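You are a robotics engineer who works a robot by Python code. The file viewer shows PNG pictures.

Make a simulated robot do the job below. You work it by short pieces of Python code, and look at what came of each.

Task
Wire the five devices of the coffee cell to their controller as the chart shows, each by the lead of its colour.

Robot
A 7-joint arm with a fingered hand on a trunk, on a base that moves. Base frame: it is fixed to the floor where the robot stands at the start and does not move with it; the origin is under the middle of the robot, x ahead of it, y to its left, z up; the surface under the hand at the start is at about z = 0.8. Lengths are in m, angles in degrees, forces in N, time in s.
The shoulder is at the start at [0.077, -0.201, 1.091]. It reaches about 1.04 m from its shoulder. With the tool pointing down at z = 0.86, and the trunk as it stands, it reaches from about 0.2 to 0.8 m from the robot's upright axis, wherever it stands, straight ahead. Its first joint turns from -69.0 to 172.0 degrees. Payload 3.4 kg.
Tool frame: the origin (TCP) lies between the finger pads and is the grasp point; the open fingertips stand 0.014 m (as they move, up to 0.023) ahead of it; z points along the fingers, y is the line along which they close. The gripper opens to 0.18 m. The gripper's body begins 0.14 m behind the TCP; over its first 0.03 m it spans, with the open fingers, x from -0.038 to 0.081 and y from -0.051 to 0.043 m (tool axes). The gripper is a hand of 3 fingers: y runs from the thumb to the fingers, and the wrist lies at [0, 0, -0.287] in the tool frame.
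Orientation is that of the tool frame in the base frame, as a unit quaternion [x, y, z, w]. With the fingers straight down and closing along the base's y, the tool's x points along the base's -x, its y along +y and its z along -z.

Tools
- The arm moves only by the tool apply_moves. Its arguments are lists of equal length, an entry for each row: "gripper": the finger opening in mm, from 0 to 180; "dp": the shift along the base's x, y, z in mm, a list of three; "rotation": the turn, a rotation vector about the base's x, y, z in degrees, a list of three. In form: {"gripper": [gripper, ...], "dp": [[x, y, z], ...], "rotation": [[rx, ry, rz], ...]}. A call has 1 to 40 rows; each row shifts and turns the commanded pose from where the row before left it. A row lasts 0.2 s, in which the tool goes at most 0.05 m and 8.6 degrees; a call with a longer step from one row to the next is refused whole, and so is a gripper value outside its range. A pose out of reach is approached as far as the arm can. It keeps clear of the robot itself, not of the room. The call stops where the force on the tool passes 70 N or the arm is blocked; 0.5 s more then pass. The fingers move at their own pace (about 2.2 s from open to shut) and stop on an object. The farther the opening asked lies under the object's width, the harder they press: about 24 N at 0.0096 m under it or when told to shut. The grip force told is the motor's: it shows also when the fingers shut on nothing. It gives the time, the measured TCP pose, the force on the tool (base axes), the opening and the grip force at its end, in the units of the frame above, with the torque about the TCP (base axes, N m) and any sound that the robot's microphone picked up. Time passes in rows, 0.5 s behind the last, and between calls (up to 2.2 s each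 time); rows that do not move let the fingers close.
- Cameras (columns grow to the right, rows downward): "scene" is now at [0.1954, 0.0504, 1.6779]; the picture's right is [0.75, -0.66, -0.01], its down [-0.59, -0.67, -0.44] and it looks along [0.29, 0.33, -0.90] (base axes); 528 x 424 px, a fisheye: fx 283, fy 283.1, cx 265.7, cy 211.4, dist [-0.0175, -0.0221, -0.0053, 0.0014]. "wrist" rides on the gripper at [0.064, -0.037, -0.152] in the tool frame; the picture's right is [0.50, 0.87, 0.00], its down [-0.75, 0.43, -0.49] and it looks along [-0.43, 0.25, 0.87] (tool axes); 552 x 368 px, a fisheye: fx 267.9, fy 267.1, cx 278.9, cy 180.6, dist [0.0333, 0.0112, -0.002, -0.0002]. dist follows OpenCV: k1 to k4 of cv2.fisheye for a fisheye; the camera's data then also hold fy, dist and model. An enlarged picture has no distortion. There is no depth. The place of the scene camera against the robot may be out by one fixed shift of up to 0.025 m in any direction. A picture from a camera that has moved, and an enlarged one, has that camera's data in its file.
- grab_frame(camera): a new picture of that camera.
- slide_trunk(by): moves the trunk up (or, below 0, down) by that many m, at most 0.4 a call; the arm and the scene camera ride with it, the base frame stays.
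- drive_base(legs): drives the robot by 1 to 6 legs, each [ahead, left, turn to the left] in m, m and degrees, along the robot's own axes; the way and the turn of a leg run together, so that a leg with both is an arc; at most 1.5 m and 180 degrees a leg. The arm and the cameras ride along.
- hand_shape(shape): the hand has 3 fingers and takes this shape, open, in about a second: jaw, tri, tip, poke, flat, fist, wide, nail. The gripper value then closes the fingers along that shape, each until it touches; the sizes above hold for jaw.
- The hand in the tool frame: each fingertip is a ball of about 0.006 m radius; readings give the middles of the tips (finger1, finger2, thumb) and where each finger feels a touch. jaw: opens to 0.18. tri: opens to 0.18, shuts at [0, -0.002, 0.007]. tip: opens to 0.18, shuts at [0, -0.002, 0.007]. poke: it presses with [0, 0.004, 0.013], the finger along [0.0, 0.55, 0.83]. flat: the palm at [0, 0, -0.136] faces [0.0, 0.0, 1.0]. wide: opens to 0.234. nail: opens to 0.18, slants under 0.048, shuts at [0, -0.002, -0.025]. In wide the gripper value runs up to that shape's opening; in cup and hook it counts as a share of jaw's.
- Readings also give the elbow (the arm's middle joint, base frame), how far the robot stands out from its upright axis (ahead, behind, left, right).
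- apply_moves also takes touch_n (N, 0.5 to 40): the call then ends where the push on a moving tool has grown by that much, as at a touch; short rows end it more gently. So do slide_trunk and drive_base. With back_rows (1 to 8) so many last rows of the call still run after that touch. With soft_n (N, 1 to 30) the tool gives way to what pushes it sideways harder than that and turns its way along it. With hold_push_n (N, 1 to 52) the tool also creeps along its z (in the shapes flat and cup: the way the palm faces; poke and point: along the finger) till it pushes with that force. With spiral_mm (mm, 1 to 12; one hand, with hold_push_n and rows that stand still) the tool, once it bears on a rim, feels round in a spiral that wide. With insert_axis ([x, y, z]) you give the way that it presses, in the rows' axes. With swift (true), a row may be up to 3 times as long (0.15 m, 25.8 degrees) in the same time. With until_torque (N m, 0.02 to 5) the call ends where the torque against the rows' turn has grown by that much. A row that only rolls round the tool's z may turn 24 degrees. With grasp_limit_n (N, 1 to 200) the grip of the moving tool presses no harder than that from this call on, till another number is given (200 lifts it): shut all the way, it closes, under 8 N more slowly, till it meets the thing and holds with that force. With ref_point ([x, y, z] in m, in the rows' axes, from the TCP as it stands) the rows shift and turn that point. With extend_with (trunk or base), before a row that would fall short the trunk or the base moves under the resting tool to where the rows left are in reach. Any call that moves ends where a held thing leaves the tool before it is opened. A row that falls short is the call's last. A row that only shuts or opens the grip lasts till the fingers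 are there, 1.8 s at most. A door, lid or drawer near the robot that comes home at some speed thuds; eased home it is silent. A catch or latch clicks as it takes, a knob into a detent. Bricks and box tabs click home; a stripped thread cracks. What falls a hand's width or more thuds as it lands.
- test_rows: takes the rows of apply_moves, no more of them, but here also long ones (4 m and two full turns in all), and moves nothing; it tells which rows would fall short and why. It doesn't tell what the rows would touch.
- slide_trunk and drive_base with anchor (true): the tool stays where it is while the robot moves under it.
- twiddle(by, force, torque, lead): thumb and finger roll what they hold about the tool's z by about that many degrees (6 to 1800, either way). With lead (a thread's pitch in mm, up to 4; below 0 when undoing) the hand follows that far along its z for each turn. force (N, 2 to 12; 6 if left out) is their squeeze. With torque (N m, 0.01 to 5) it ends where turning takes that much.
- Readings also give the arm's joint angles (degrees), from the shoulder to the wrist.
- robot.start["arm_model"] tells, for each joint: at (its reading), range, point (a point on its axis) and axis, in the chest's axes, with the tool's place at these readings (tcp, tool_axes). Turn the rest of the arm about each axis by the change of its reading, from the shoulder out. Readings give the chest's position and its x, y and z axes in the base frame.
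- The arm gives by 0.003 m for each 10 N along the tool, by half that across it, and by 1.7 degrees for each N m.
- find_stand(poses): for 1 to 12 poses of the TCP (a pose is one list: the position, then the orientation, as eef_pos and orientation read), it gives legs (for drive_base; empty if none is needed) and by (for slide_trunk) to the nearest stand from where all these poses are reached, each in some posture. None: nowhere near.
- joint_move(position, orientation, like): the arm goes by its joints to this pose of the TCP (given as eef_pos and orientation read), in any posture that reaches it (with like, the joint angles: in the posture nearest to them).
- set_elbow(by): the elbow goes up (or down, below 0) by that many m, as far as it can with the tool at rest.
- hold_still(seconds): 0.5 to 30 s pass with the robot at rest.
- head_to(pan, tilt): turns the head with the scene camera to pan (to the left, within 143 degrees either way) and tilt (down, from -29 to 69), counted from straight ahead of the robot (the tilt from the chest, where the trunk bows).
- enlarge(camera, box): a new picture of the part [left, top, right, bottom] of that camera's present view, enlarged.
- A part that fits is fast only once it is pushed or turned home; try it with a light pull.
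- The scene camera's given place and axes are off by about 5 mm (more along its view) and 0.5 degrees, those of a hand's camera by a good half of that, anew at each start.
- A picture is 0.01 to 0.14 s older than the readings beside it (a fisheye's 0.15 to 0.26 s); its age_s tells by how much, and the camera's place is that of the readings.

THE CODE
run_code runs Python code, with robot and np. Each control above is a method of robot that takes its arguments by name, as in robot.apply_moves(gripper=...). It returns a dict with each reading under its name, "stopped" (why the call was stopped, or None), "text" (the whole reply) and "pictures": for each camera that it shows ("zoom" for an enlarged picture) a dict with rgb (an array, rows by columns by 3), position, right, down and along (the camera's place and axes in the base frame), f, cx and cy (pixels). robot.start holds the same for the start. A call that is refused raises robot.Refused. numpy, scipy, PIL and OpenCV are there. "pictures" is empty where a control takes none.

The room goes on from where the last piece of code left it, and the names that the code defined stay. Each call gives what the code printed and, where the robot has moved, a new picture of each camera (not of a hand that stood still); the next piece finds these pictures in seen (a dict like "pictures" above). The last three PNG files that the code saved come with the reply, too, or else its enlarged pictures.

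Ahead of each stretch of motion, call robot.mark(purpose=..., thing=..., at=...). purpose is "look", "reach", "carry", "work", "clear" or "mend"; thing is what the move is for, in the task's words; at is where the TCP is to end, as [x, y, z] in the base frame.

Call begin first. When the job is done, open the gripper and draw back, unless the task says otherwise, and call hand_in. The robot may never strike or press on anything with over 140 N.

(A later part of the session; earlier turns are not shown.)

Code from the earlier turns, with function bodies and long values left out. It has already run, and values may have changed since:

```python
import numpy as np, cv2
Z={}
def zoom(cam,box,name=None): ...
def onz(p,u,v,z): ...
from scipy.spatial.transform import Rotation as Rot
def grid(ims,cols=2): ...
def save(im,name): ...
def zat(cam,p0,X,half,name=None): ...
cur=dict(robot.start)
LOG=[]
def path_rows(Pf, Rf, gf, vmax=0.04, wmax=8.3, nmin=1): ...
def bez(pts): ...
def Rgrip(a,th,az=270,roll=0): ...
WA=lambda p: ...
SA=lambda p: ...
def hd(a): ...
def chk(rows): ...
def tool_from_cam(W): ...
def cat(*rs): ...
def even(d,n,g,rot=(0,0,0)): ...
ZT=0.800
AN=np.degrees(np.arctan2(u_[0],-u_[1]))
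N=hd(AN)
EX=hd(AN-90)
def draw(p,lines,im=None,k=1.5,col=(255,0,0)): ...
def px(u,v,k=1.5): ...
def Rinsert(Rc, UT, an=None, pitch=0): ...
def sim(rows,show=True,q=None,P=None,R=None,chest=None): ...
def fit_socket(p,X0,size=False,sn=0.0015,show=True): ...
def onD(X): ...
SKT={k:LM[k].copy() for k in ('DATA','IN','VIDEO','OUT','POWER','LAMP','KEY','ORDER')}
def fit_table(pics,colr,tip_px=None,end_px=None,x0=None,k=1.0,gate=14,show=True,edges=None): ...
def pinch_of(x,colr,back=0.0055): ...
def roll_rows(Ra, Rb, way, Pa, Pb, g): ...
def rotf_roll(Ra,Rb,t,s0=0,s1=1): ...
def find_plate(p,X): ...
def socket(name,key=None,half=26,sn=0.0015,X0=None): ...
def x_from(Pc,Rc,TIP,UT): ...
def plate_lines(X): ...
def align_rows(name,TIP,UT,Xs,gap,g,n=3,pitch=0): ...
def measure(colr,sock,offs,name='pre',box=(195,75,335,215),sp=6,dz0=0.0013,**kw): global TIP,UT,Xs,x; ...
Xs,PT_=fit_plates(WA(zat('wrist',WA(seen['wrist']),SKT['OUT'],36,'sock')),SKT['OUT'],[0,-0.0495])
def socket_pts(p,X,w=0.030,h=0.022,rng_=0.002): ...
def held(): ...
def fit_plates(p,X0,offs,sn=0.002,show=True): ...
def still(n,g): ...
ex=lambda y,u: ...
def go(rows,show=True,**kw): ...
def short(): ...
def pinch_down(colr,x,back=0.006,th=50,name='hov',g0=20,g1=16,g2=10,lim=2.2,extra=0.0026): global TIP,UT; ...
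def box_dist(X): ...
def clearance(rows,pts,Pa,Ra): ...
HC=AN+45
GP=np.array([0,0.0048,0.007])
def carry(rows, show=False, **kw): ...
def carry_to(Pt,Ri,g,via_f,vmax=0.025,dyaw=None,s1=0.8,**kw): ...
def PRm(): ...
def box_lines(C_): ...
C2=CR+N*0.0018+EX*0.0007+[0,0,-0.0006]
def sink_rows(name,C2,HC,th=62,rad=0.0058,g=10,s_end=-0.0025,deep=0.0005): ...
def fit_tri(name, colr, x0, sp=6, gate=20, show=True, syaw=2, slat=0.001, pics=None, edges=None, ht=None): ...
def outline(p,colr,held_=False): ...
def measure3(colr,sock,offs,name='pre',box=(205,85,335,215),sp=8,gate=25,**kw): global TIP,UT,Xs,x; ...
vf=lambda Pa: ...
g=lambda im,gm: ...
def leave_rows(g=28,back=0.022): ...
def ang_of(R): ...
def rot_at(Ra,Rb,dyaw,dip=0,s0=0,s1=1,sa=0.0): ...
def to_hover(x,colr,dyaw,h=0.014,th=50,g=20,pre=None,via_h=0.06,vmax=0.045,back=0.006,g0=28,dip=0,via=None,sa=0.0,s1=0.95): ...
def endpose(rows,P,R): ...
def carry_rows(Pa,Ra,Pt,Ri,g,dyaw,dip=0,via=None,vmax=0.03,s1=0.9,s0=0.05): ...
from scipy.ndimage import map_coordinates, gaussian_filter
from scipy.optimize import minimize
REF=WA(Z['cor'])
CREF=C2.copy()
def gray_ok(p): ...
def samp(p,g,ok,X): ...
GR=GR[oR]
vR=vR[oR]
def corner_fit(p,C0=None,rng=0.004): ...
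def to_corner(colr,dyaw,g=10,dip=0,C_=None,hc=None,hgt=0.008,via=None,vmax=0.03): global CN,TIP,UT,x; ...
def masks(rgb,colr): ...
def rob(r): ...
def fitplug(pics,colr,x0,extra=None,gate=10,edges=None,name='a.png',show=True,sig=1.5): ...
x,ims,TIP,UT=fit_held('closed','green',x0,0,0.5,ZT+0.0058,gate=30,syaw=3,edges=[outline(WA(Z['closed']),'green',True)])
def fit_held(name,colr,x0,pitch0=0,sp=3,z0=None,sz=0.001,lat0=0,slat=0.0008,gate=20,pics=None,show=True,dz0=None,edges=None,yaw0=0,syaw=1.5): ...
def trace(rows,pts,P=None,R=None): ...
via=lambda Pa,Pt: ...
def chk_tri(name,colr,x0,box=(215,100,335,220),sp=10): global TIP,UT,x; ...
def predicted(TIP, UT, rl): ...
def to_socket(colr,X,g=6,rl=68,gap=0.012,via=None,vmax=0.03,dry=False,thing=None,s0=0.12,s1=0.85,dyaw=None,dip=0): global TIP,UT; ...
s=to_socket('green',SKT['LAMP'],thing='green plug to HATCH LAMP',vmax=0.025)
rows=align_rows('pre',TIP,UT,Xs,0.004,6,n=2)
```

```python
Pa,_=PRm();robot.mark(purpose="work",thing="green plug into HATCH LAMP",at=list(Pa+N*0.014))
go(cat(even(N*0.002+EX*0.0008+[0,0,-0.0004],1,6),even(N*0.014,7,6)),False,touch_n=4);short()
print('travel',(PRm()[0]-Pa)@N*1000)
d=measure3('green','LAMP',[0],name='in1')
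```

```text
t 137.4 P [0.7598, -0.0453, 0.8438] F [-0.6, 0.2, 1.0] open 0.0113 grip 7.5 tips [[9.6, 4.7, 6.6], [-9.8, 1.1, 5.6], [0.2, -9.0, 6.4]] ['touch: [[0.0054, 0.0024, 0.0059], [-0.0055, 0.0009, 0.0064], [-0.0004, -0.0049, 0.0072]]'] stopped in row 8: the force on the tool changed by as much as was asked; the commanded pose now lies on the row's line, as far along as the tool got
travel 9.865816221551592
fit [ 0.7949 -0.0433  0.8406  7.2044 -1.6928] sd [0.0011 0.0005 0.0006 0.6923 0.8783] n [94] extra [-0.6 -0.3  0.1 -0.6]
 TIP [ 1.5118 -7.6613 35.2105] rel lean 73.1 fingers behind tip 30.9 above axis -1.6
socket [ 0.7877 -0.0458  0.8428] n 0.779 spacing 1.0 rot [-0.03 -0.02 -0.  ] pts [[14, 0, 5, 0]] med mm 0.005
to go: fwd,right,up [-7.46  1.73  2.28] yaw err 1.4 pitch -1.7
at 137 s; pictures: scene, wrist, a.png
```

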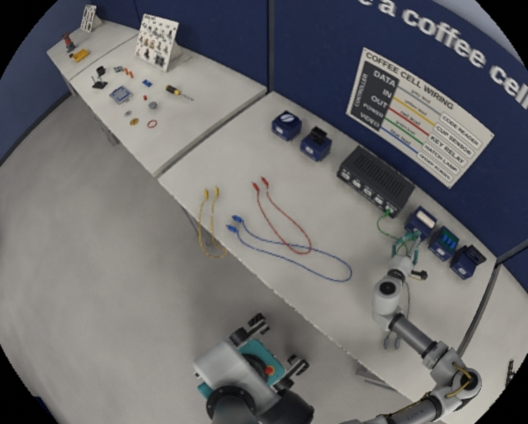

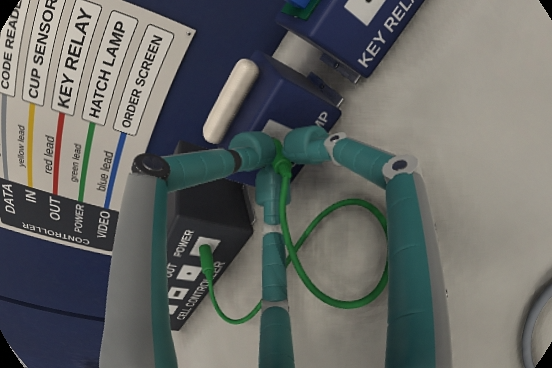

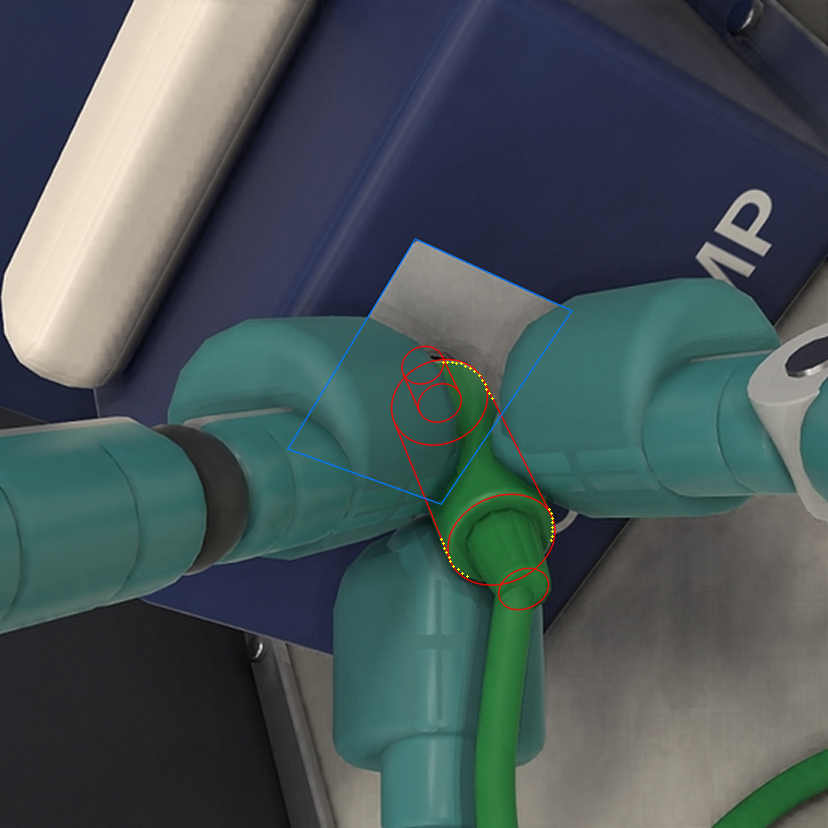

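```python
def heard(): return [l for l in cur['text'].split('\n') if l.startswith('heard')]
def Fn(): return float(np.dot(cur.get('mean force',cur['ft_force']),N))
def press_home(thing,push=0.013,lim=18,g=0):
    Pa,_=PRm();robot.mark(purpose="work",thing=thing,at=list(Pa+N*0.004))
    go(cat(still(1,g),even(N*push,6,g),still(1,g)),False,grasp_limit_n=lim,touch_n=20);short()
    return heard()
def pull_test(thing,g=0,f=3):
    Pa,_=PRm();robot.mark(purpose="work",thing="light pull on "+thing,at=list(Pa-N*0.002))
    d=(max(0,-Fn())+f)/1.6/1000
    go(cat(even(-N*d,3,g),still(2,g)),False);short();print('pull',round(Fn(),1),'drawn back',round(d*1000,1),'tool moved',round((PRm()[0]-Pa)@N*1000,1))
h=press_home("green plug into HATCH LAMP");print(h)
if h: pull_test("the green plug in HATCH LAMP")
a=zoom('wrist',[245,115,310,180]);save(a['rgb'],'a.png')
```

```text
t 138.5 P [0.7603, -0.0477, 0.8438] F [0.3, 1.0, 0.7] open 0.0006 grip 0.1 tips [[5.4, 2.6, 8.0], [-5.5, 2.3, 6.3], [-0.3, -7.0, 7.3]] [] stopped in row 4: the held thing left the tool; the commanded pose is now the measured one
[]
at 139 s; pictures: scene, wrist, a.png
```

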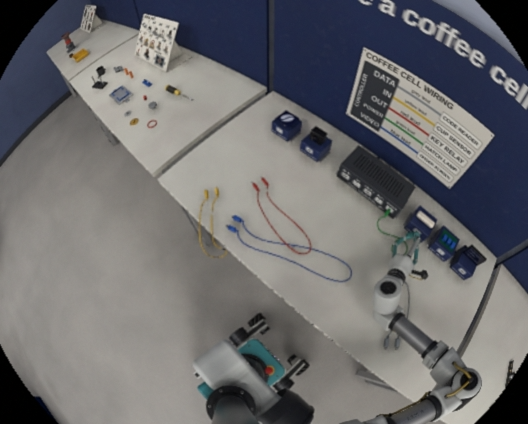

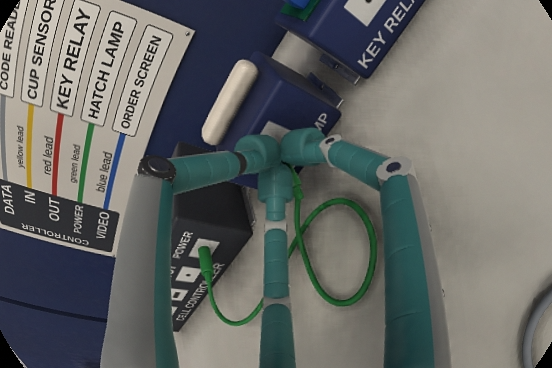

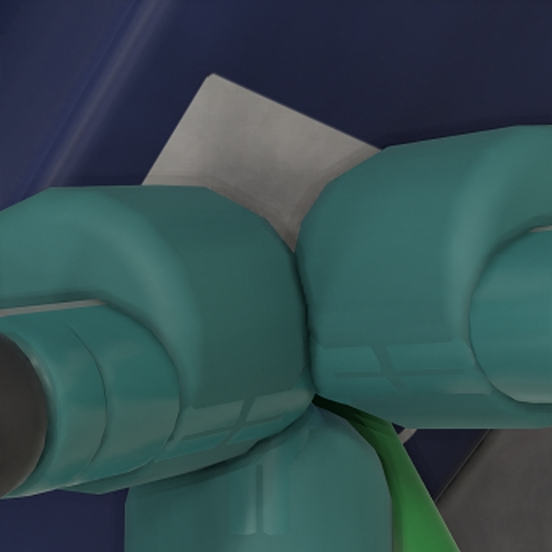

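```python
print(cur['text'])
a=zoom('wrist',[240,120,350,230],'lost');s0=SA(seen['scene']);b=zat('scene',s0,[0.755,-0.045,0.82],20,'lost_s')
save(grid([cv2.resize(g(a['rgb'],0.7),(800,800),interpolation=cv2.INTER_CUBIC),cv2.resize(g(b['rgb'],0.8),(800,800),interpolation=cv2.INTER_CUBIC)]),'a.png')
```

```text
clock: 138.5
eef_pos: [0.7603, -0.0477, 0.8438]
orientation: [0.615, -0.531, 0.385, -0.438]
ft_force: [0.3, 1.0, 0.7]
moment: [-0.01, 0.0, 0.0]
opening: 0.0006
grasp_force: 0.1
shape: tip
fingertips: [[0.0054, 0.0026, 0.008], [-0.0055, 0.0023, 0.0063], [-0.0003, -0.007, 0.0073]]
joint angles: [100.9, 36.0, -125.0, 113.9, -7.2, -67.5, -63.4]
elbow: [0.4008, -0.4053, 1.0756]
joints allow a turn about the tool's z of: [360.0, -130.0]
trunk travel left (down, up): [-0.203, 0.339]
robot x, y, heading: [0.0007, 0.0027, -0.2]
stands out: [0.779, 0.256, 0.237, 0.491]
chest position: [0.0601, -0.0031, 1.0972]
chest axes: [[0.9817, 0.0007, -0.1904], [0.0, 1.0, 0.0037], [0.1904, -0.0036, 0.9817]]
head pan, tilt: [48.8, 63.9]
stopped in row 4: the held thing left the tool; the commanded pose is now the measured one
at 139 s; pictures: a.png
```

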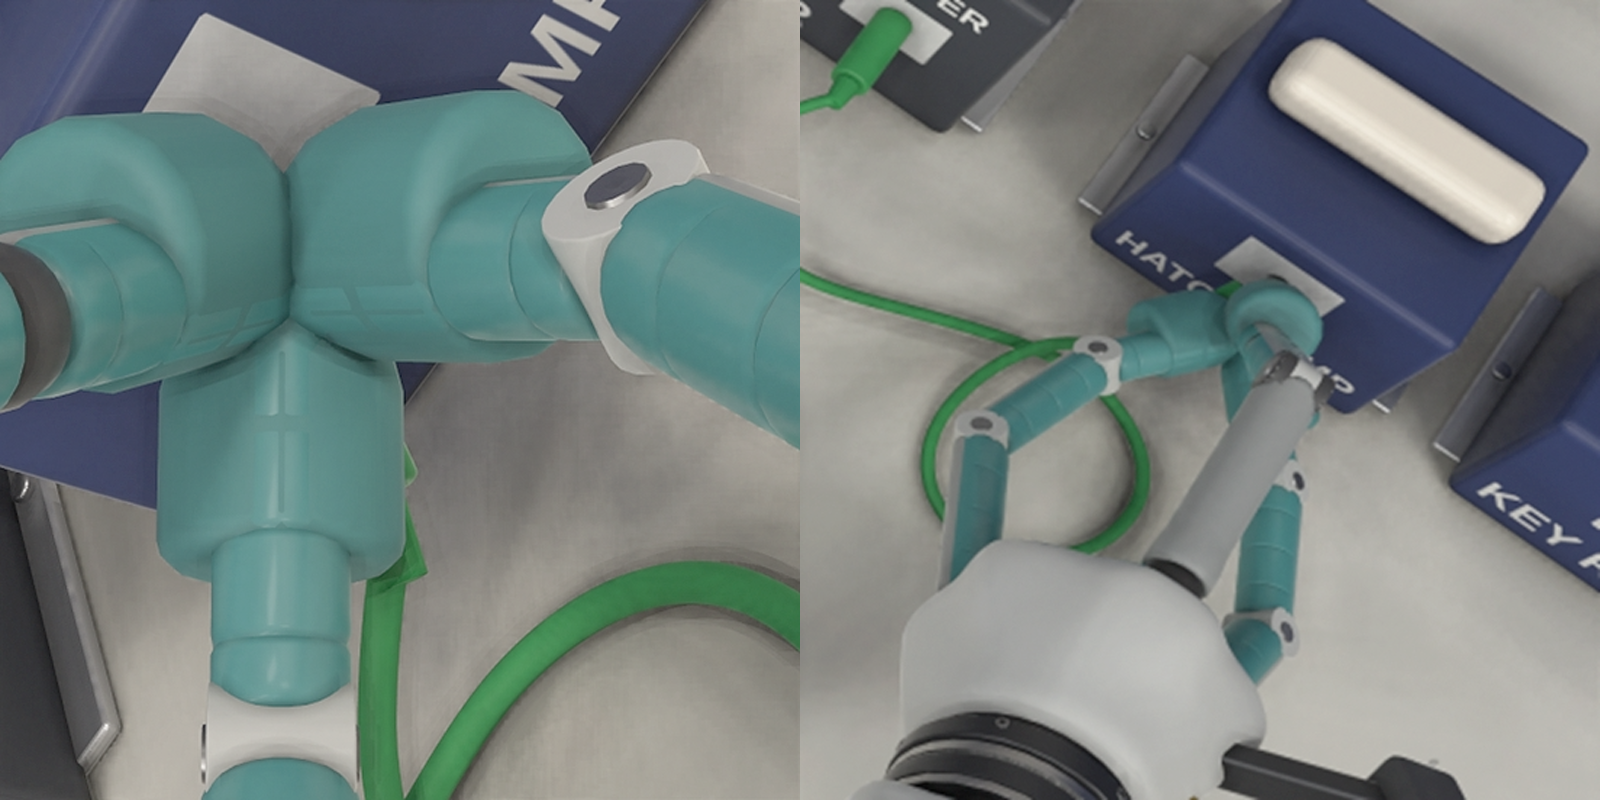

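```python
a=zoom('wrist',[230,120,370,260],'lost');s0=SA(seen['scene']);b=zat('scene',s0,[0.755,-0.045,0.82],20,'lost_s')
save(grid([cv2.resize(g(a['rgb'],0.7),(800,800),interpolation=cv2.INTER_CUBIC),cv2.resize(g(b['rgb'],0.8),(800,800),interpolation=cv2.INTER_CUBIC)]),'a.png')
for l in LOG:
    if 'touch' in l and l.get('clock',0)>96: print(l['clock'],l['opening'],l['grasp_force'],l['ft_force'],(np.array(l['fingertips'])*1000).round(1).tolist(),l['touch'])
```

```text
97.1 0.0132 5.7 [-1.2, 0.6, 0.9] [[9.9, 4.5, 6.1], [-9.7, 3.4, 6.8], [-0.4, -10.3, 5.8]] [[0.0061, 0.0031, 0.0057], [-0.0065, 0.0028, 0.0064], [-0.0001, -0.0071, 0.008]]
97.9 0.0142 5.9 [0.2, -0.6, -0.8] [[9.9, 4.5, 6.1], [-9.7, 3.4, 6.8], [0.6, -9.5, 6.0]] [[0.0058, 0.0029, 0.006], [-0.0061, 0.0031, 0.0057], [0.0004, -0.0055, 0.0071]]
100.4 0.0132 5.3 [-0.5, -0.6, -0.2] [[9.9, 4.5, 6.1], [-10.1, 2.6, 6.3], [0.6, -9.5, 6.0]] [[0.0062, 0.003, 0.0063], [-0.0062, 0.002, 0.0057], [0.0003, -0.0061, 0.0078]]
101.3 0.0132 5.4 [0.5, 1.0, 0.6] [[9.9, 4.5, 6.1], [-10.1, 2.6, 6.3], [0.6, -9.5, 6.0]] [[0.0066, 0.0033, 0.0053], [-0.0055, 0.0013, 0.0061], [0.0001, -0.0059, 0.0085]]
102.9 0.0132 8.2 [0.2, -0.7, -0.3] [[8.7, 4.1, 6.6], [-10.1, 2.6, 6.3], [0.6, -9.5, 6.0]] [[0.0062, 0.0035, 0.0057], [-0.0053, 0.002, 0.0059], [0.0, -0.006, 0.0065]]
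105.0 0.0136 13.6 [-9.5, -1.4, 1.3] [[9.9, 4.5, 5.7], [-8.9, 4.2, 5.4], [0.2, -8.7, 4.9]] [[0.0058, 0.0031, 0.0056], [-0.0059, 0.0031, 0.0047], [-0.0002, -0.0044, 0.0059]]
106.8 0.0138 17.7 [-12.3, -2.1, 2.2] [[9.9, 4.5, 5.7], [-9.8, 3.9, 5.1], [-0.6, -6.6, 5.3]] [[0.0063, 0.0045, 0.0047], [-0.0052, 0.0047, 0.0051], [-0.0007, -0.0048, 0.0062]]
107.9 0.0135 18.2 [-1.7, 0.3, 2.0] [[9.3, 3.9, 5.6], [-9.8, 3.9, 5.1], [-0.6, -6.6, 5.3]] [[0.0061, 0.004, 0.0043], [-0.0046, 0.0035, 0.0049], [-0.001, -0.0038, 0.0054]]
109.0 0.0135 17.4 [2.7, 2.9, 1.4] [[9.3, 3.9, 5.6], [-9.8, 3.9, 5.1], [-0.6, -8.4, 4.8]] [[0.0053, 0.0034, 0.0053], [-0.0048, 0.0024, 0.0053], [0.0003, -0.0033, 0.0055]]
122.0 0.0207 0.0 [0.7, -1.2, 0.5] [[14.2, 8.2, 7.3], [-14.3, 7.4, 6.9], [-0.9, -16.4, 6.8]] [[0.0118, 0.0117, 0.0141], [-0.012, 0.0109, 0.0145], None]
123.2 0.013 1.8 [-0.3, -0.5, 0.8] [[11.0, 4.9, 6.4], [-10.4, 3.9, 7.3], [-0.2, -9.7, 6.4]] [[0.0071, 0.006, 0.0076], [-0.0057, 0.0048, 0.0085], None]
128.2 0.0123 2.2 [-0.6, -0.3, -0.5] [[10.2, 5.3, 7.2], [-10.4, 3.9, 7.3], [-0.2, -9.7, 6.4]] [[0.0057, 0.0052, 0.007], [-0.0053, 0.0056, 0.0078], None]
130.0 0.0124 2.3 [0.8, 0.0, 2.2] [[10.9, 4.0, 6.1], [-9.8, 2.5, 7.1], [0.0, -10.5, 6.9]] [[0.0066, 0.0038, 0.0064], [-0.005, 0.0032, 0.0069], [-0.0007, -0.0056, 0.0103]]
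131.0 0.0124 2.6 [-0.5, 0.5, 2.1] [[11.4, 4.7, 7.1], [-10.3, 3.3, 6.6], [0.1, -11.9, 7.0]] [[0.0063, 0.0029, 0.0054], [-0.0049, 0.0028, 0.0069], [-0.001, -0.0086, 0.0093]]
131.7 0.0133 8.2 [0.2, 0.1, 2.5] [[9.6, 4.9, 5.3], [-9.5, 2.9, 6.1], [0.4, -10.9, 5.5]] [[0.0052, 0.0028, 0.0062], [-0.0049, 0.0022, 0.0061], [-0.0004, -0.0082, 0.0085]]
134.4 0.0133 8.1 [0.0, -0.6, -0.7] [[9.6, 4.9, 5.3], [-10.1, 1.9, 5.7], [0.3, -9.9, 5.7]] [[0.0062, 0.0022, 0.0061], [-0.0056, 0.0011, 0.0063], [0.0004, -0.0061, 0.0072]]
135.3 0.0132 8.0 [-0.4, -0.4, 0.1] [[9.6, 3.0, 6.1], [-9.5, 2.0, 6.0], [0.3, -9.9, 5.7]] [[0.0056, 0.0027, 0.006], [-0.0049, 0.0007, 0.0059], [-0.0002, -0.0065, 0.0072]]
137.4 0.0113 7.5 [-0.6, 0.2, 1.0] [[9.6, 4.7, 6.6], [-9.8, 1.1, 5.6], [0.2, -9.0, 6.4]] [[0.0054, 0.0024, 0.0059], [-0.0055, 0.0009, 0.0064], [-0.0004, -0.0049, 0.0072]]
at 139 s; pictures: a.png
```

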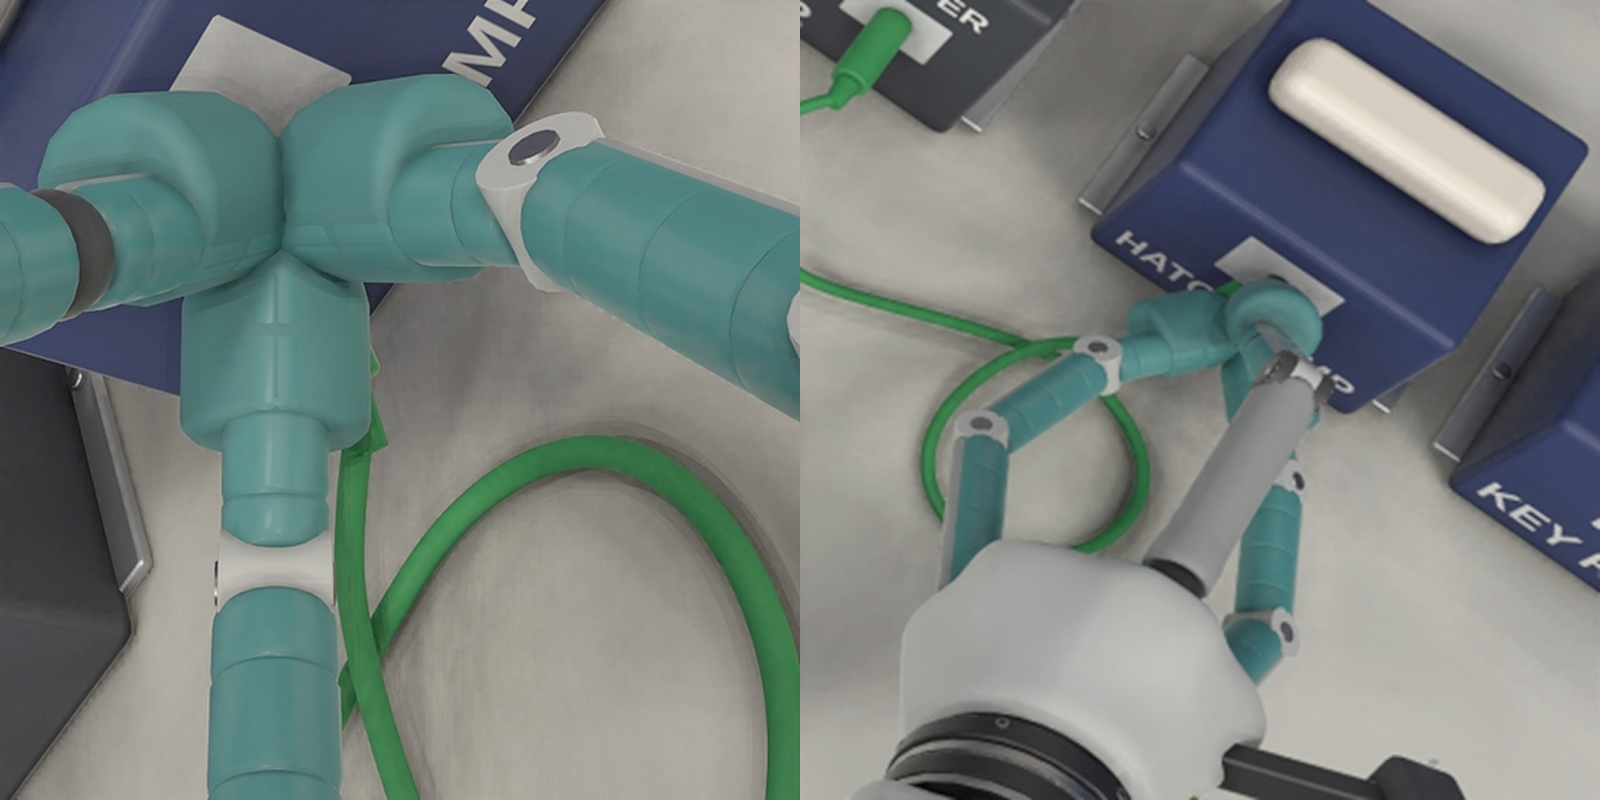

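```python
Pa,_=PRm();robot.mark(purpose="mend",thing="green plug that slipped at HATCH LAMP",at=list(Pa-N*0.02+[0,0,0.006]))
go(cat(even(-N*0.02+[0,0,0.006],2,24),still(1,24)),False);short();print(heard())
a=zoom('wrist',[225,100,355,230],'lost');s0=SA(seen['scene']);b=zat('scene',s0,[0.755,-0.045,0.82],20,'lost_s')
save(grid([cv2.resize(g(a['rgb'],0.7),(800,800),interpolation=cv2.INTER_CUBIC),cv2.resize(g(b['rgb'],0.8),(800,800),interpolation=cv2.INTER_CUBIC)]),'a.png')
```

```text
t 140.1 P [0.7414, -0.0498, 0.8493] F [-0.2, 0.0, -0.4] open 0.0256 grip 0.1 tips [[16.0, 9.4, 6.9], [-16.7, 8.8, 7.1], [0.4, -19.7, 7.2]] [] 
[]
at 140 s; pictures: scene, wrist, a.png
```

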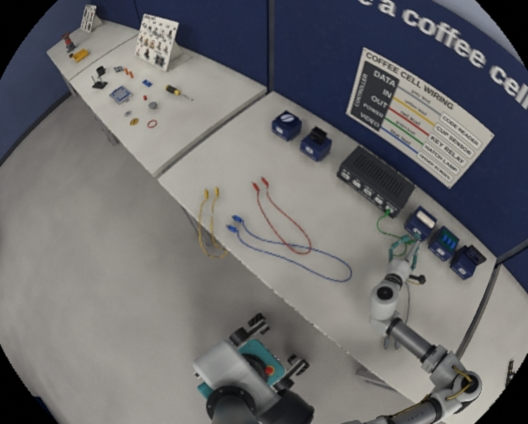

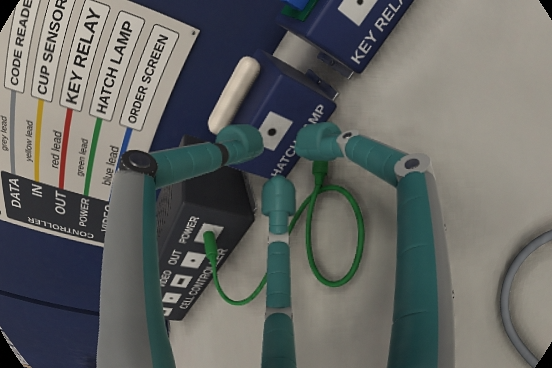

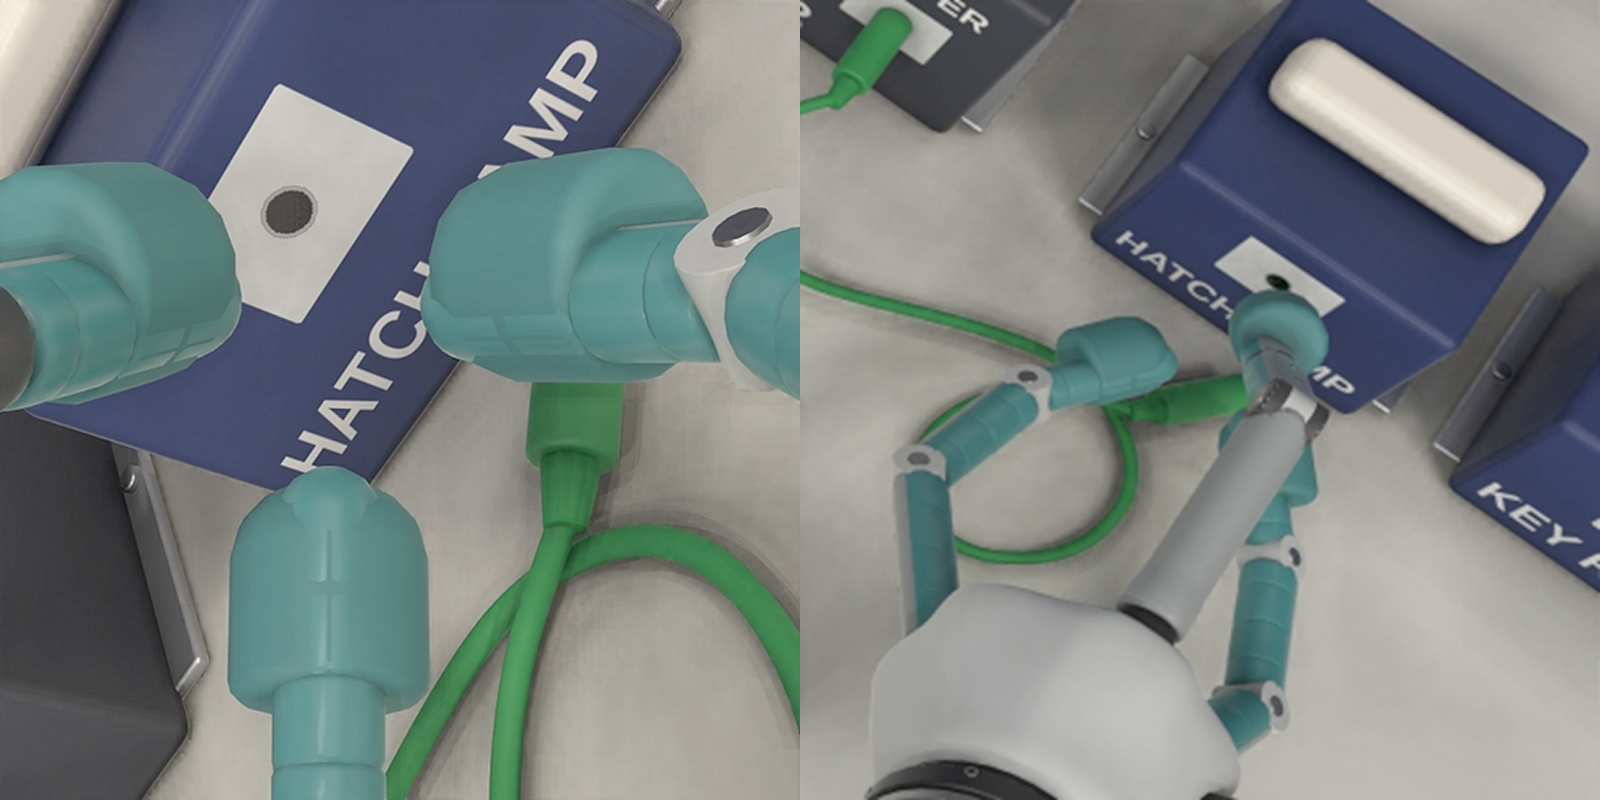

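```python
pw=WA(Z['lost']);ps=SA(Z['lost_s'])
k=800/552
e_=onz(pw,572/k,440/k,0.807);e2=onz(ps,(1165-800)/(800/ps['rgb'].shape[1]),407/(800/ps['rgb'].shape[1]),0.807);t2=onz(ps,(1240-800)/(800/ps['rgb'].shape[1]),392/(800/ps['rgb'].shape[1]),0.806)
a=np.degrees(np.arctan2(*(t2-e2)[1::-1]));print(e_,e2,a)
x0=np.r_[e_+hd(a)*0.037,a,0];x0[2]=0.8058
x,ims=fitplug([pw,ps],'green',x0,lambda y,u:[(y[2]+u[2]*-0.009-ZT-0.0058)/0.001,y[4]/3],gate=16)
save(grid([cv2.resize(i,(750,750)) for i in ims]),'a.png')
print('tip to face',(SKT['LAMP']-x[:3])@N)
```

```text
[ 0.7568 -0.0477  0.807 ] [ 0.7524 -0.0465  0.807 ] -29.654721649764532
fit [  0.7852  -0.0657   0.8064 -30.8134  -2.3433] sd [0.0004 0.0006 0.0008 1.4125 1.5827] n [114, 86] extra [ 0.9 -0.8]
tip to face 0.004360677101643402
at 140 s; pictures: a.png
```

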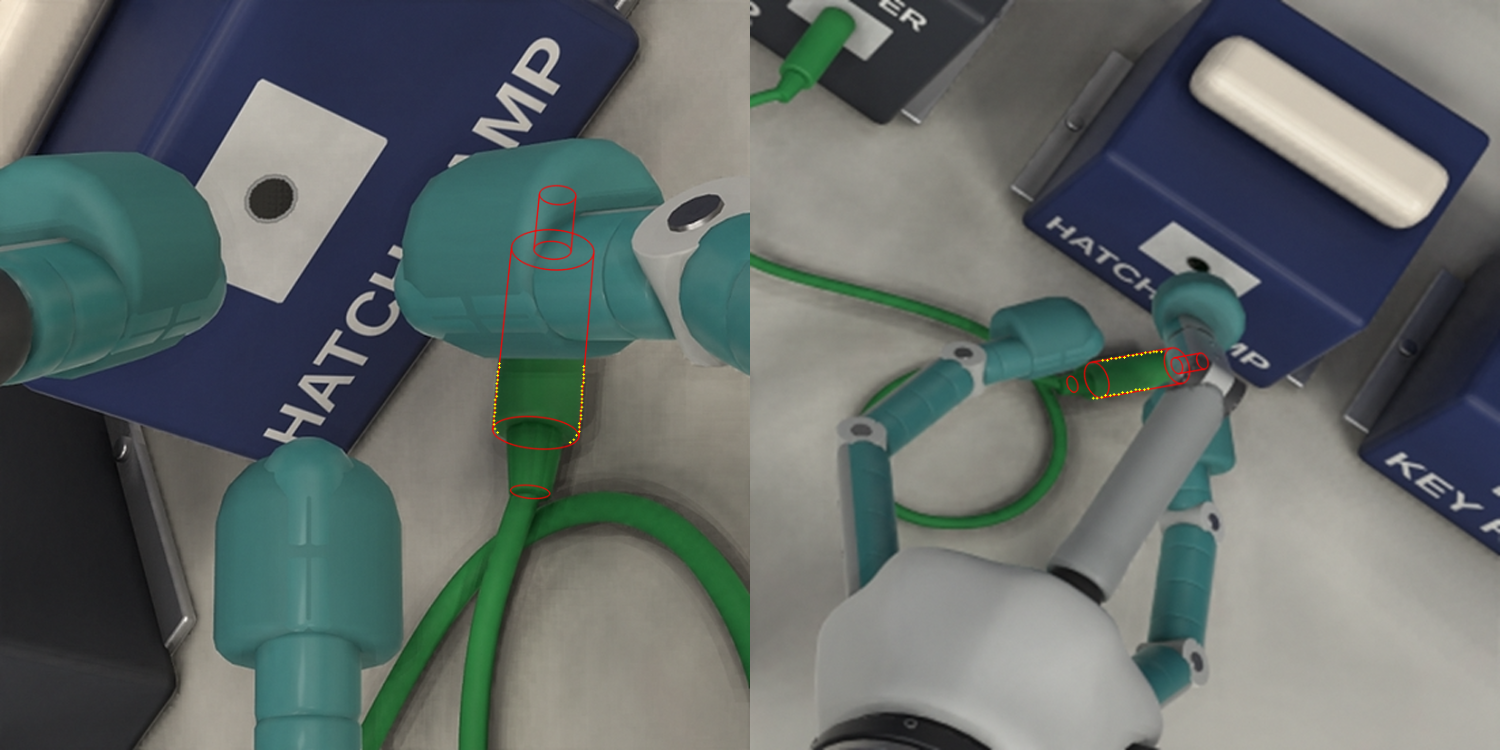

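```python
xg=x.copy();xg[4]=0;xg[2]=0.8058
rows,Pt=to_hover(xg,'green',-37,h=0.014,g0=20,s1=0.85,via=[PRm()[0]-N*0.004],vmax=0.01)
if chk(cat(rows,even([0,0,-0.018],2,20))):
    robot.mark(purpose="mend",thing="green plug, picked up again",at=list(Pt-[0,0,0.014]))
    go(cat(rows,still(1,20)),False,touch_n=4);short();print(cur['joint angles'])
    Z['hov']=zoom('wrist',[235,100,355,220]);x,ims=fit_table([WA(Z['hov'])],'green',x0=xg,gate=25);save(ims[0],'a.png')
    s0=SA(seen['scene']);b=zat('scene',s0,[0.76,-0.05,0.82],20);save(b['rgb'],'b.png')
```

```text
12 rows: every row is in reach
 t 142.5 P [0.7566, -0.0482, 0.8294] F [-0.4, 0.2, 0.4] open 0.0204 grip 0.1 tips [[13.9, 7.6, 7.4], [-13.8, 8.1, 7.0], [0.0, -16.1, 7.3]] [] 
[99.8, 16.2, -107.0, 100.6, 41.4, -97.8, -60.3]
fit [  0.7846  -0.0642   0.8057 -31.4643  -0.0034] sd [0.0003 0.0002 0.0003 0.4014 0.0999] n [258] extra [-0.2 -0. ]
at 143 s; pictures: scene, wrist, a.png, b.png
```

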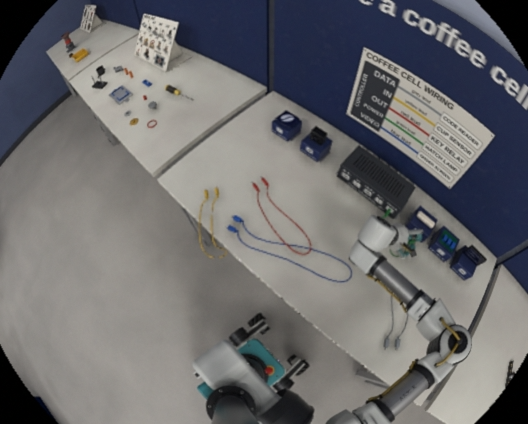

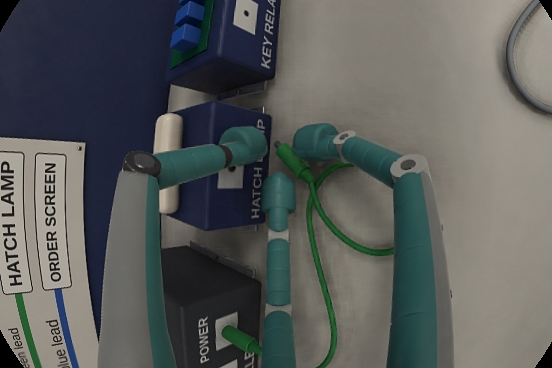

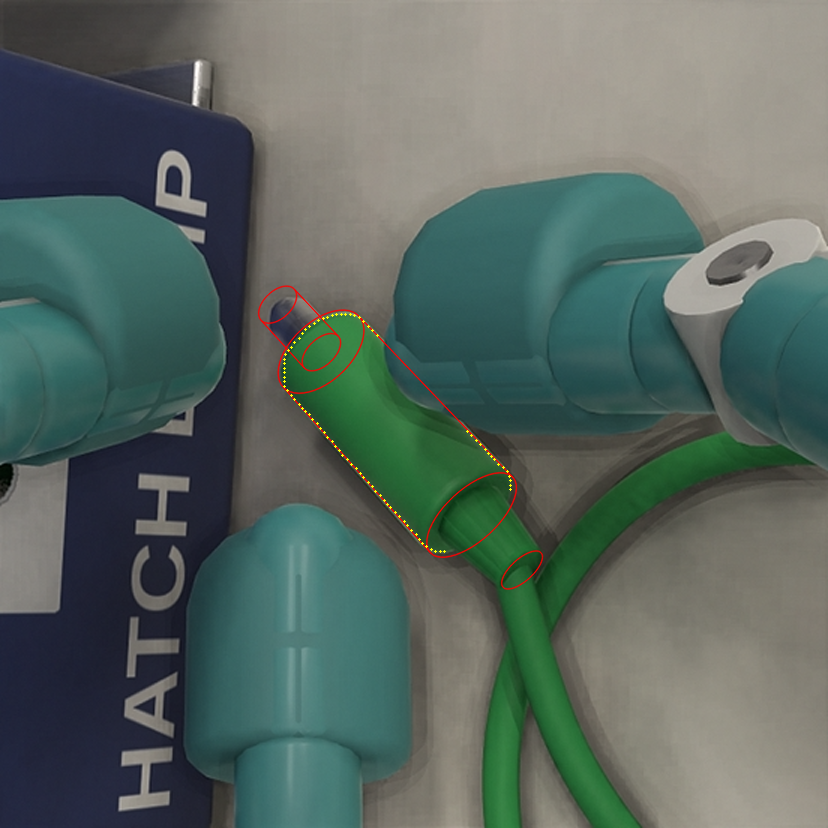

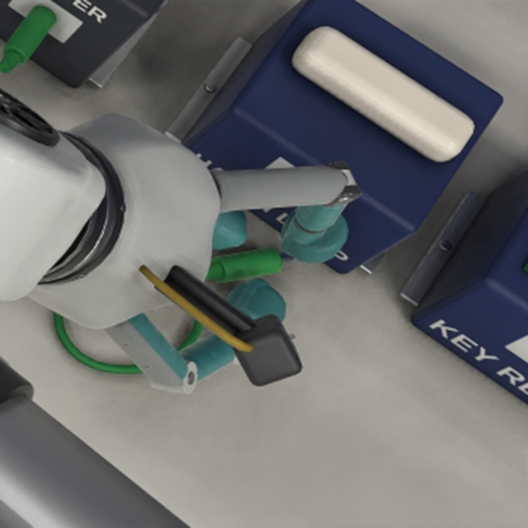

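```python
x=pinch_down('green',x)
via=lambda Pa,Pt:[Pa-N*0.04+[0,0,0.04],Pt-hd(HC-35)*0.06+[0,0,0.025]]
Pa,Ra=PRm();R1,_=Rinsert(Ra,UT,HC);ax=TIP+UT*((GP-TIP)@UT);Pt=C2-hd(HC)*0.002+[0,0,0.0138]-R1.apply(ax)
rows=path_rows(bez([Pa,*via(Pa,Pt),Pt]),rot_at(Ra,R1,82,0,0.02,0.85),lambda s:10,0.03)
T_=trace(rows,TIP[None])[:,0];print(np.round(np.c_[(T_-C2)@N,(T_-C2)@EX,T_[:,2]-C2[2]]*1000));sim(rows);
```

```text
t 144.4 P [0.7575, -0.0477, 0.8186] F [0.7, 0.6, 2.5] open 0.0202 grip 0.0 tips [[13.4, 8.3, 6.8], [-13.8, 8.1, 7.0], [0.0, -16.1, 7.3]] ['touch: [[0.0108, 0.0107, 0.0137], [-0.0119, 0.0111, 0.0153], -]'] stopped in row 7: the force on the tool changed by as much as was asked; the commanded pose now lies on the row's line, as far along as the tool got
 t 150.2 P [0.7562, -0.0493, 0.8151] F [-0.1, 0.2, 0.6] open 0.0156 grip 2.5 tips [[10.6, 5.5, 6.8], [-10.8, 4.5, 6.6], [-0.3, -12.2, 5.3]] ['mean force: [-0.49, 0.27, 1.23]', 'touch: [[0.0062, 0.0059, 0.0082], [-0.0047, 0.0046, 0.0063], -]'] 
fit [  0.7858  -0.0661   0.8052 -32.9538  -0.0323] sd [0.0005 0.0002 0.0006 0.4455 0.4781] n [175] extra [-1.4 -0.1  0.5 -0.6]
 TIP [  2.0303 -15.4728  32.4431] rel lean 50.0 pinch behind tip 32.9 above axis 0.9 lat -1.1
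[[-11. 118. -71.]
 [-14. 115. -66.]
 [-17. 110. -59.]
 [-20. 100. -48.]
 [-23.  89. -37.]
 [-23.  76. -26.]
 [-23.  62. -15.]
 [-22.  47.  -6.]
 [-19.  33.   3.]
 [-16.  19.  10.]
 [-11.   5.  15.]
 [ -6.  -7.  18.]
 [  3. -15.  19.]
 [ 15. -20.  16.]
 [ 22. -22.  14.]]
err 0.0 max step [ 4.  4.  3.  5. 13.  8. 15.] 
 min [  99.   16. -113.  100.   32.  -97. -154.] 
 max [ 115.   41. -107.  120.   78.  -26.  -60.] 
 end [ 115.   35. -113.  102.   78.  -26. -154.]
at 150 s; pictures: scene, wrist, a.png
```

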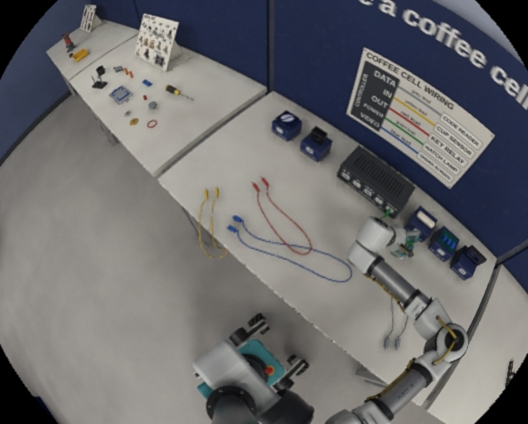

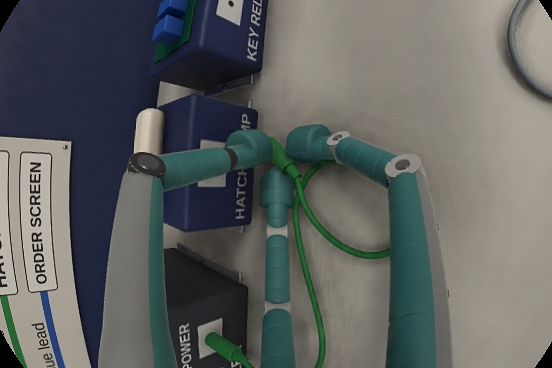

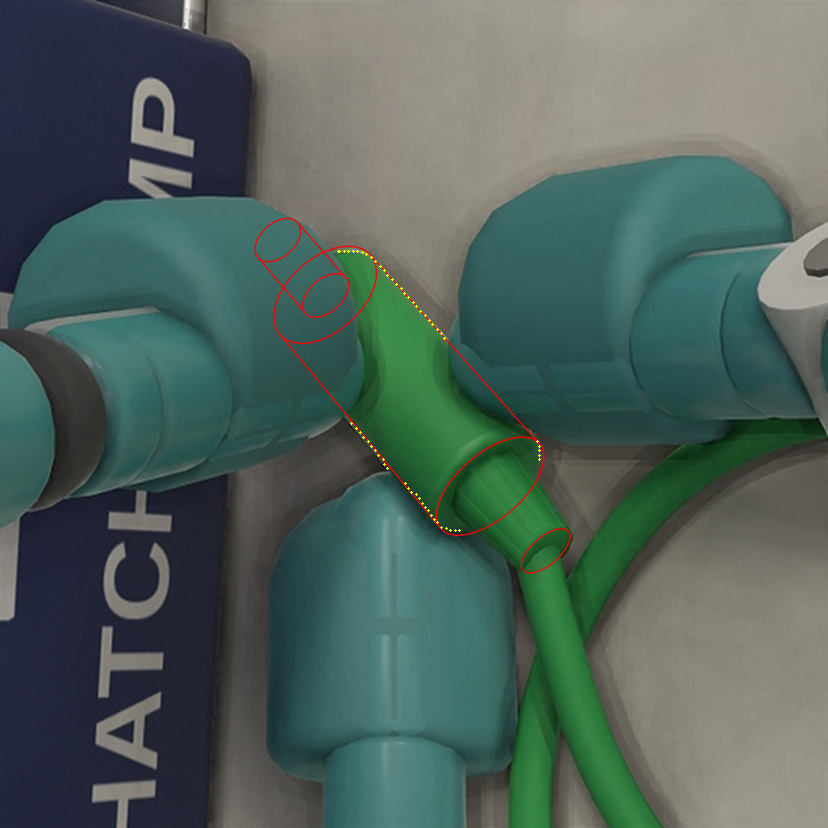

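```python
s=to_corner('green',82,via=via);print(s)
rl0=np.degrees(np.arctan2(UT[2],-UT[1]))
if s=='ok' and held() and abs(rl0-50)<8:
    rows=sink_rows('cor',CN,HC,s_end=-0.001,deep=0.002)
    robot.mark(purpose="work",thing="green plug: deepen the grip on the controller's corner",at=list(endpose(rows,*PRm())[0]))
    go(rows,False);short()
    x0=np.r_[CN+hd(HC)*0.031+[0,0,0.0058],HC-2,3]
    rl=chk_tri('cor3n','green',x0)
```

```text
16 rows: every row is in reach
 t 153.7 P [0.778, 0.0488, 0.9035] F [-0.4, 0.1, 0.0] open 0.0158 grip 2.5 tips [[10.7, 6.1, 6.9], [-10.8, 4.5, 6.6], [-0.3, -12.2, 5.3]] ['touch: [[0.0057, 0.0049, 0.0066], [-0.0062, 0.0049, 0.0069], -]'] 
[119.4, 33.4, -118.4, 102.6, 77.5, -21.6, -150.4]
fit [ 0.8022  0.074   0.8948 50.0655  2.9326] sd [0.0003 0.0006 0.001  0.7588 1.6549] n [121] extra [-1.3  0.4  1.5 -0.3]
 TIP [  2.3324 -16.3498  31.5792] rel lean 47.3 pinch behind tip 33.0 above axis 1.0 lat -1.1
corner shift right,fwd,up [-0.52 -3.74  0.11] corr 0.979
ok
step1 [-2.7713  2.7125 -6.0708] step2 [-1.6079 -2.7189 -8.6394]
 t 155.4 P [0.7746, 0.0474, 0.8901] F [-0.1, 0.0, 2.0] open 0.0162 grip 1.9 tips [[10.5, 5.0, 6.3], [-10.8, 4.5, 6.8], [0.4, -13.1, 7.3]] ['touch: [[0.0061, 0.0041, 0.0042], [-0.0064, 0.0036, 0.0067], [-0.0004, -0.0102, 0.0106]]'] 
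fit [ 0.7975  0.0739  0.8916 50.5979 11.2591] sd [0.0004 0.0009 0.0011 1.0027 2.0649] n [159] extra [-1.3  0.8 -0.3 -0.5]
 TIP [  1.8784 -18.7927  29.9966] rel lean 50.7 fingers behind tip 33.1 above axis -3.3
at 155 s; pictures: scene, wrist, a.png
```

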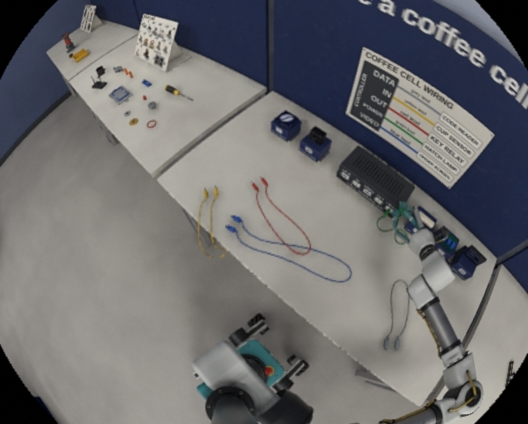

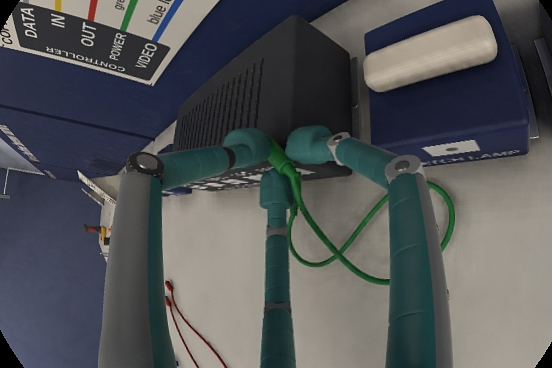

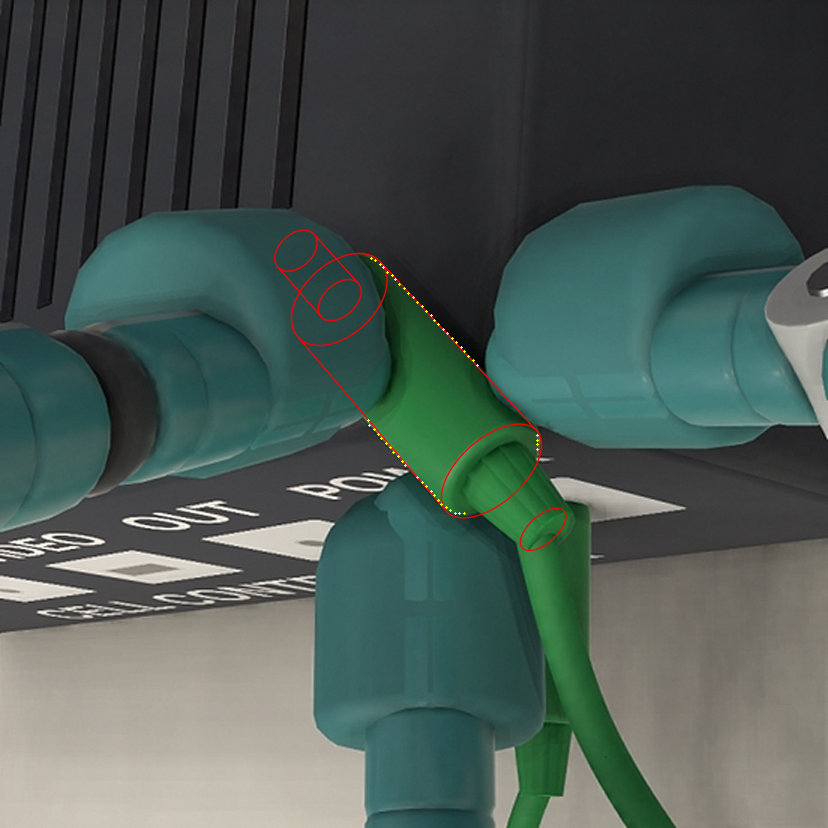

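```python
for nm in ('cor2','cor2n','cor4n','cor','cor3n'):
    p=WA(Z[nm]);Cn,q=corner_fit(p,rng=0.006);Pc,Rc=tool_from_cam(p);M=Pc+Rc.apply([0,0.004,0.0065])
    print(nm,'fingers vs corner: along, left, up',np.round([(M-Cn)@hd(HC)*1000,(M-Cn)@hd(HC+90)*1000,(M-Cn)[2]*1000],1))
```

```text
corner shift right,fwd,up [ 0.4  -4.65  1.27] corr 0.971
cor2 fingers vs corner: along, left, up [ 2.4 -3.1  1.5]
corner shift right,fwd,up [-0.42 -0.11  1.26] corr 0.968
cor2n fingers vs corner: along, left, up [-0.6 -1.9  2.7]
corner shift right,fwd,up [-0.62 -4.06  0.63] corr 0.967
cor4n fingers vs corner: along, left, up [ 3.4 -4.2  0.5]
corner shift right,fwd,up [-0.53 -5.69  0.09] corr 0.979
cor fingers vs corner: along, left, up [ 3.6 -5.5 14. ]
corner shift right,fwd,up [ 0.71 -7.39  1.06] corr 0.97
cor3n fingers vs corner: along, left, up [ 3.6 -1.9  0.6]
at 155 s; pictures: none, as the robot has not moved
```

```python
aa,bb=np.meshgrid(np.arange(-0.20,-0.004,0.001),np.arange(-0.075,-0.006,0.001))
GF=CREF-N*0.001+aa.reshape(-1,1)*EX+bb.reshape(-1,1)*np.array([0,0,1.])
def gray_f(p):
    f=p['rgb'].astype(np.float32)/255;hsv=cv2.cvtColor(cv2.GaussianBlur(f,(0,0),1.5),cv2.COLOR_RGB2HSV)
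    bad=(hsv[...,1]>0.3)&(hsv[...,2]>0.15);bad=cv2.dilate(bad.astype(np.uint8),np.ones((9,9),np.uint8))>0
    return gaussian_filter(f.mean(2),1.5),~bad
REF2=WA(Z['cor2']);C2REF=None
def front_tpl(p,C_):
    gg,ok=gray_f(p);v,o=samp(p,gg,ok,GF+C_-CREF);return v,o
def corner_fit(p,C0=None,rng=0.004,tpl=None,show=True):
    C0=CREF if C0 is None else C0;vF,oF=tpl or TPL
    g1,ok=gray_ok(p);g2,ok2=gray_f(p)
    def sc(d,parts=False):
        sh=(C0-CREF)+d[0]*EX+d[1]*N+[0,0,d[2]]
        v,o=samp(p,g1,ok,GR+sh);a=np.corrcoef(v[o],vR[o])[0,1] if o.sum()>500 else 0
        v,o=samp(p,g2,ok2,GF+sh);o&=oF;b=np.corrcoef(v[o],vF[o])[0,1] if o.sum()>300 else 0
        return (a,b) if parts else -a-b
    c=[(sc([a,b,0]),a,b) for a in np.arange(-rng,rng+1e-6,0.0008) for b in np.arange(-rng,rng+1e-6,0.001)]
    _,a,b=min(c)
    s=minimize(lambda y:sc(y/1000)+0.002*y[2]**2,np.array([a,b,0])*1000,method='Nelder-Mead',options=dict(xatol=0.02,fatol=1e-4,initial_simplex=np.array([a,b,0])*1000+np.r_[np.zeros((1,3)),np.eye(3)*0.7]))
    d=s.x/1000
    if show: print('corner shift right,fwd,up',np.round(s.x,2),'corr',np.round(sc(d,True),3))
    return C0+d[0]*EX+d[1]*N+[0,0,d[2]],-sc(d)/2
TPL=front_tpl(REF,CREF);print(TPL[1].sum())
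Cn,_=corner_fit(REF2);TPL=front_tpl(REF2,Cn);print(TPL[1].sum())
for nm in ('cor_ref','cor2','cor2n','cor4n','cor','cor3n'):
    p=WA(Z[nm]);Cn,q=corner_fit(p,rng=0.005);Pc,Rc=tool_from_cam(p);M=Pc+Rc.apply([0,0.004,0.0065])
    print(nm,'fingers vs corner: along, left, up',np.round([(M-Cn)@hd(HC)*1000,(M-Cn)@hd(HC+90)*1000,(M-Cn)[2]*1000],1))
save(draw(p,box_lines(Cn)),'a.png')
```

```text
8281
corner shift right,fwd,up [-0.1  -0.41  0.97] corr [0.97 0.9 ]
8356
corner shift right,fwd,up [ 0.17 -0.    0.15] corr [1.    0.901]
cor_ref fingers vs corner: along, left, up [-0.8 -0.5 13.3]
corner shift right,fwd,up [ 0.22 -0.46  1.17] corr [0.971 1.   ]
cor2 fingers vs corner: along, left, up [-0.7 -0.3  1.6]
corner shift right,fwd,up [-0.86  0.71  1.  ] corr [0.966 0.989]
cor2n fingers vs corner: along, left, up [-1.5 -1.7  3. ]
corner shift right,fwd,up [-0.73 -0.5   0.57] corr [0.966 0.988]
cor4n fingers vs corner: along, left, up [ 0.8 -1.8  0.5]
corner shift right,fwd,up [-0.56  1.86  0.08] corr [0.981 0.901]
cor fingers vs corner: along, left, up [-1.8 -0.2 14. ]
corner shift right,fwd,up [-0.32  1.17  0.46] corr [0.961 0.987]
cor3n fingers vs corner: along, left, up [-3.2  3.4  1.2]
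at 155 s; pictures: a.png
```

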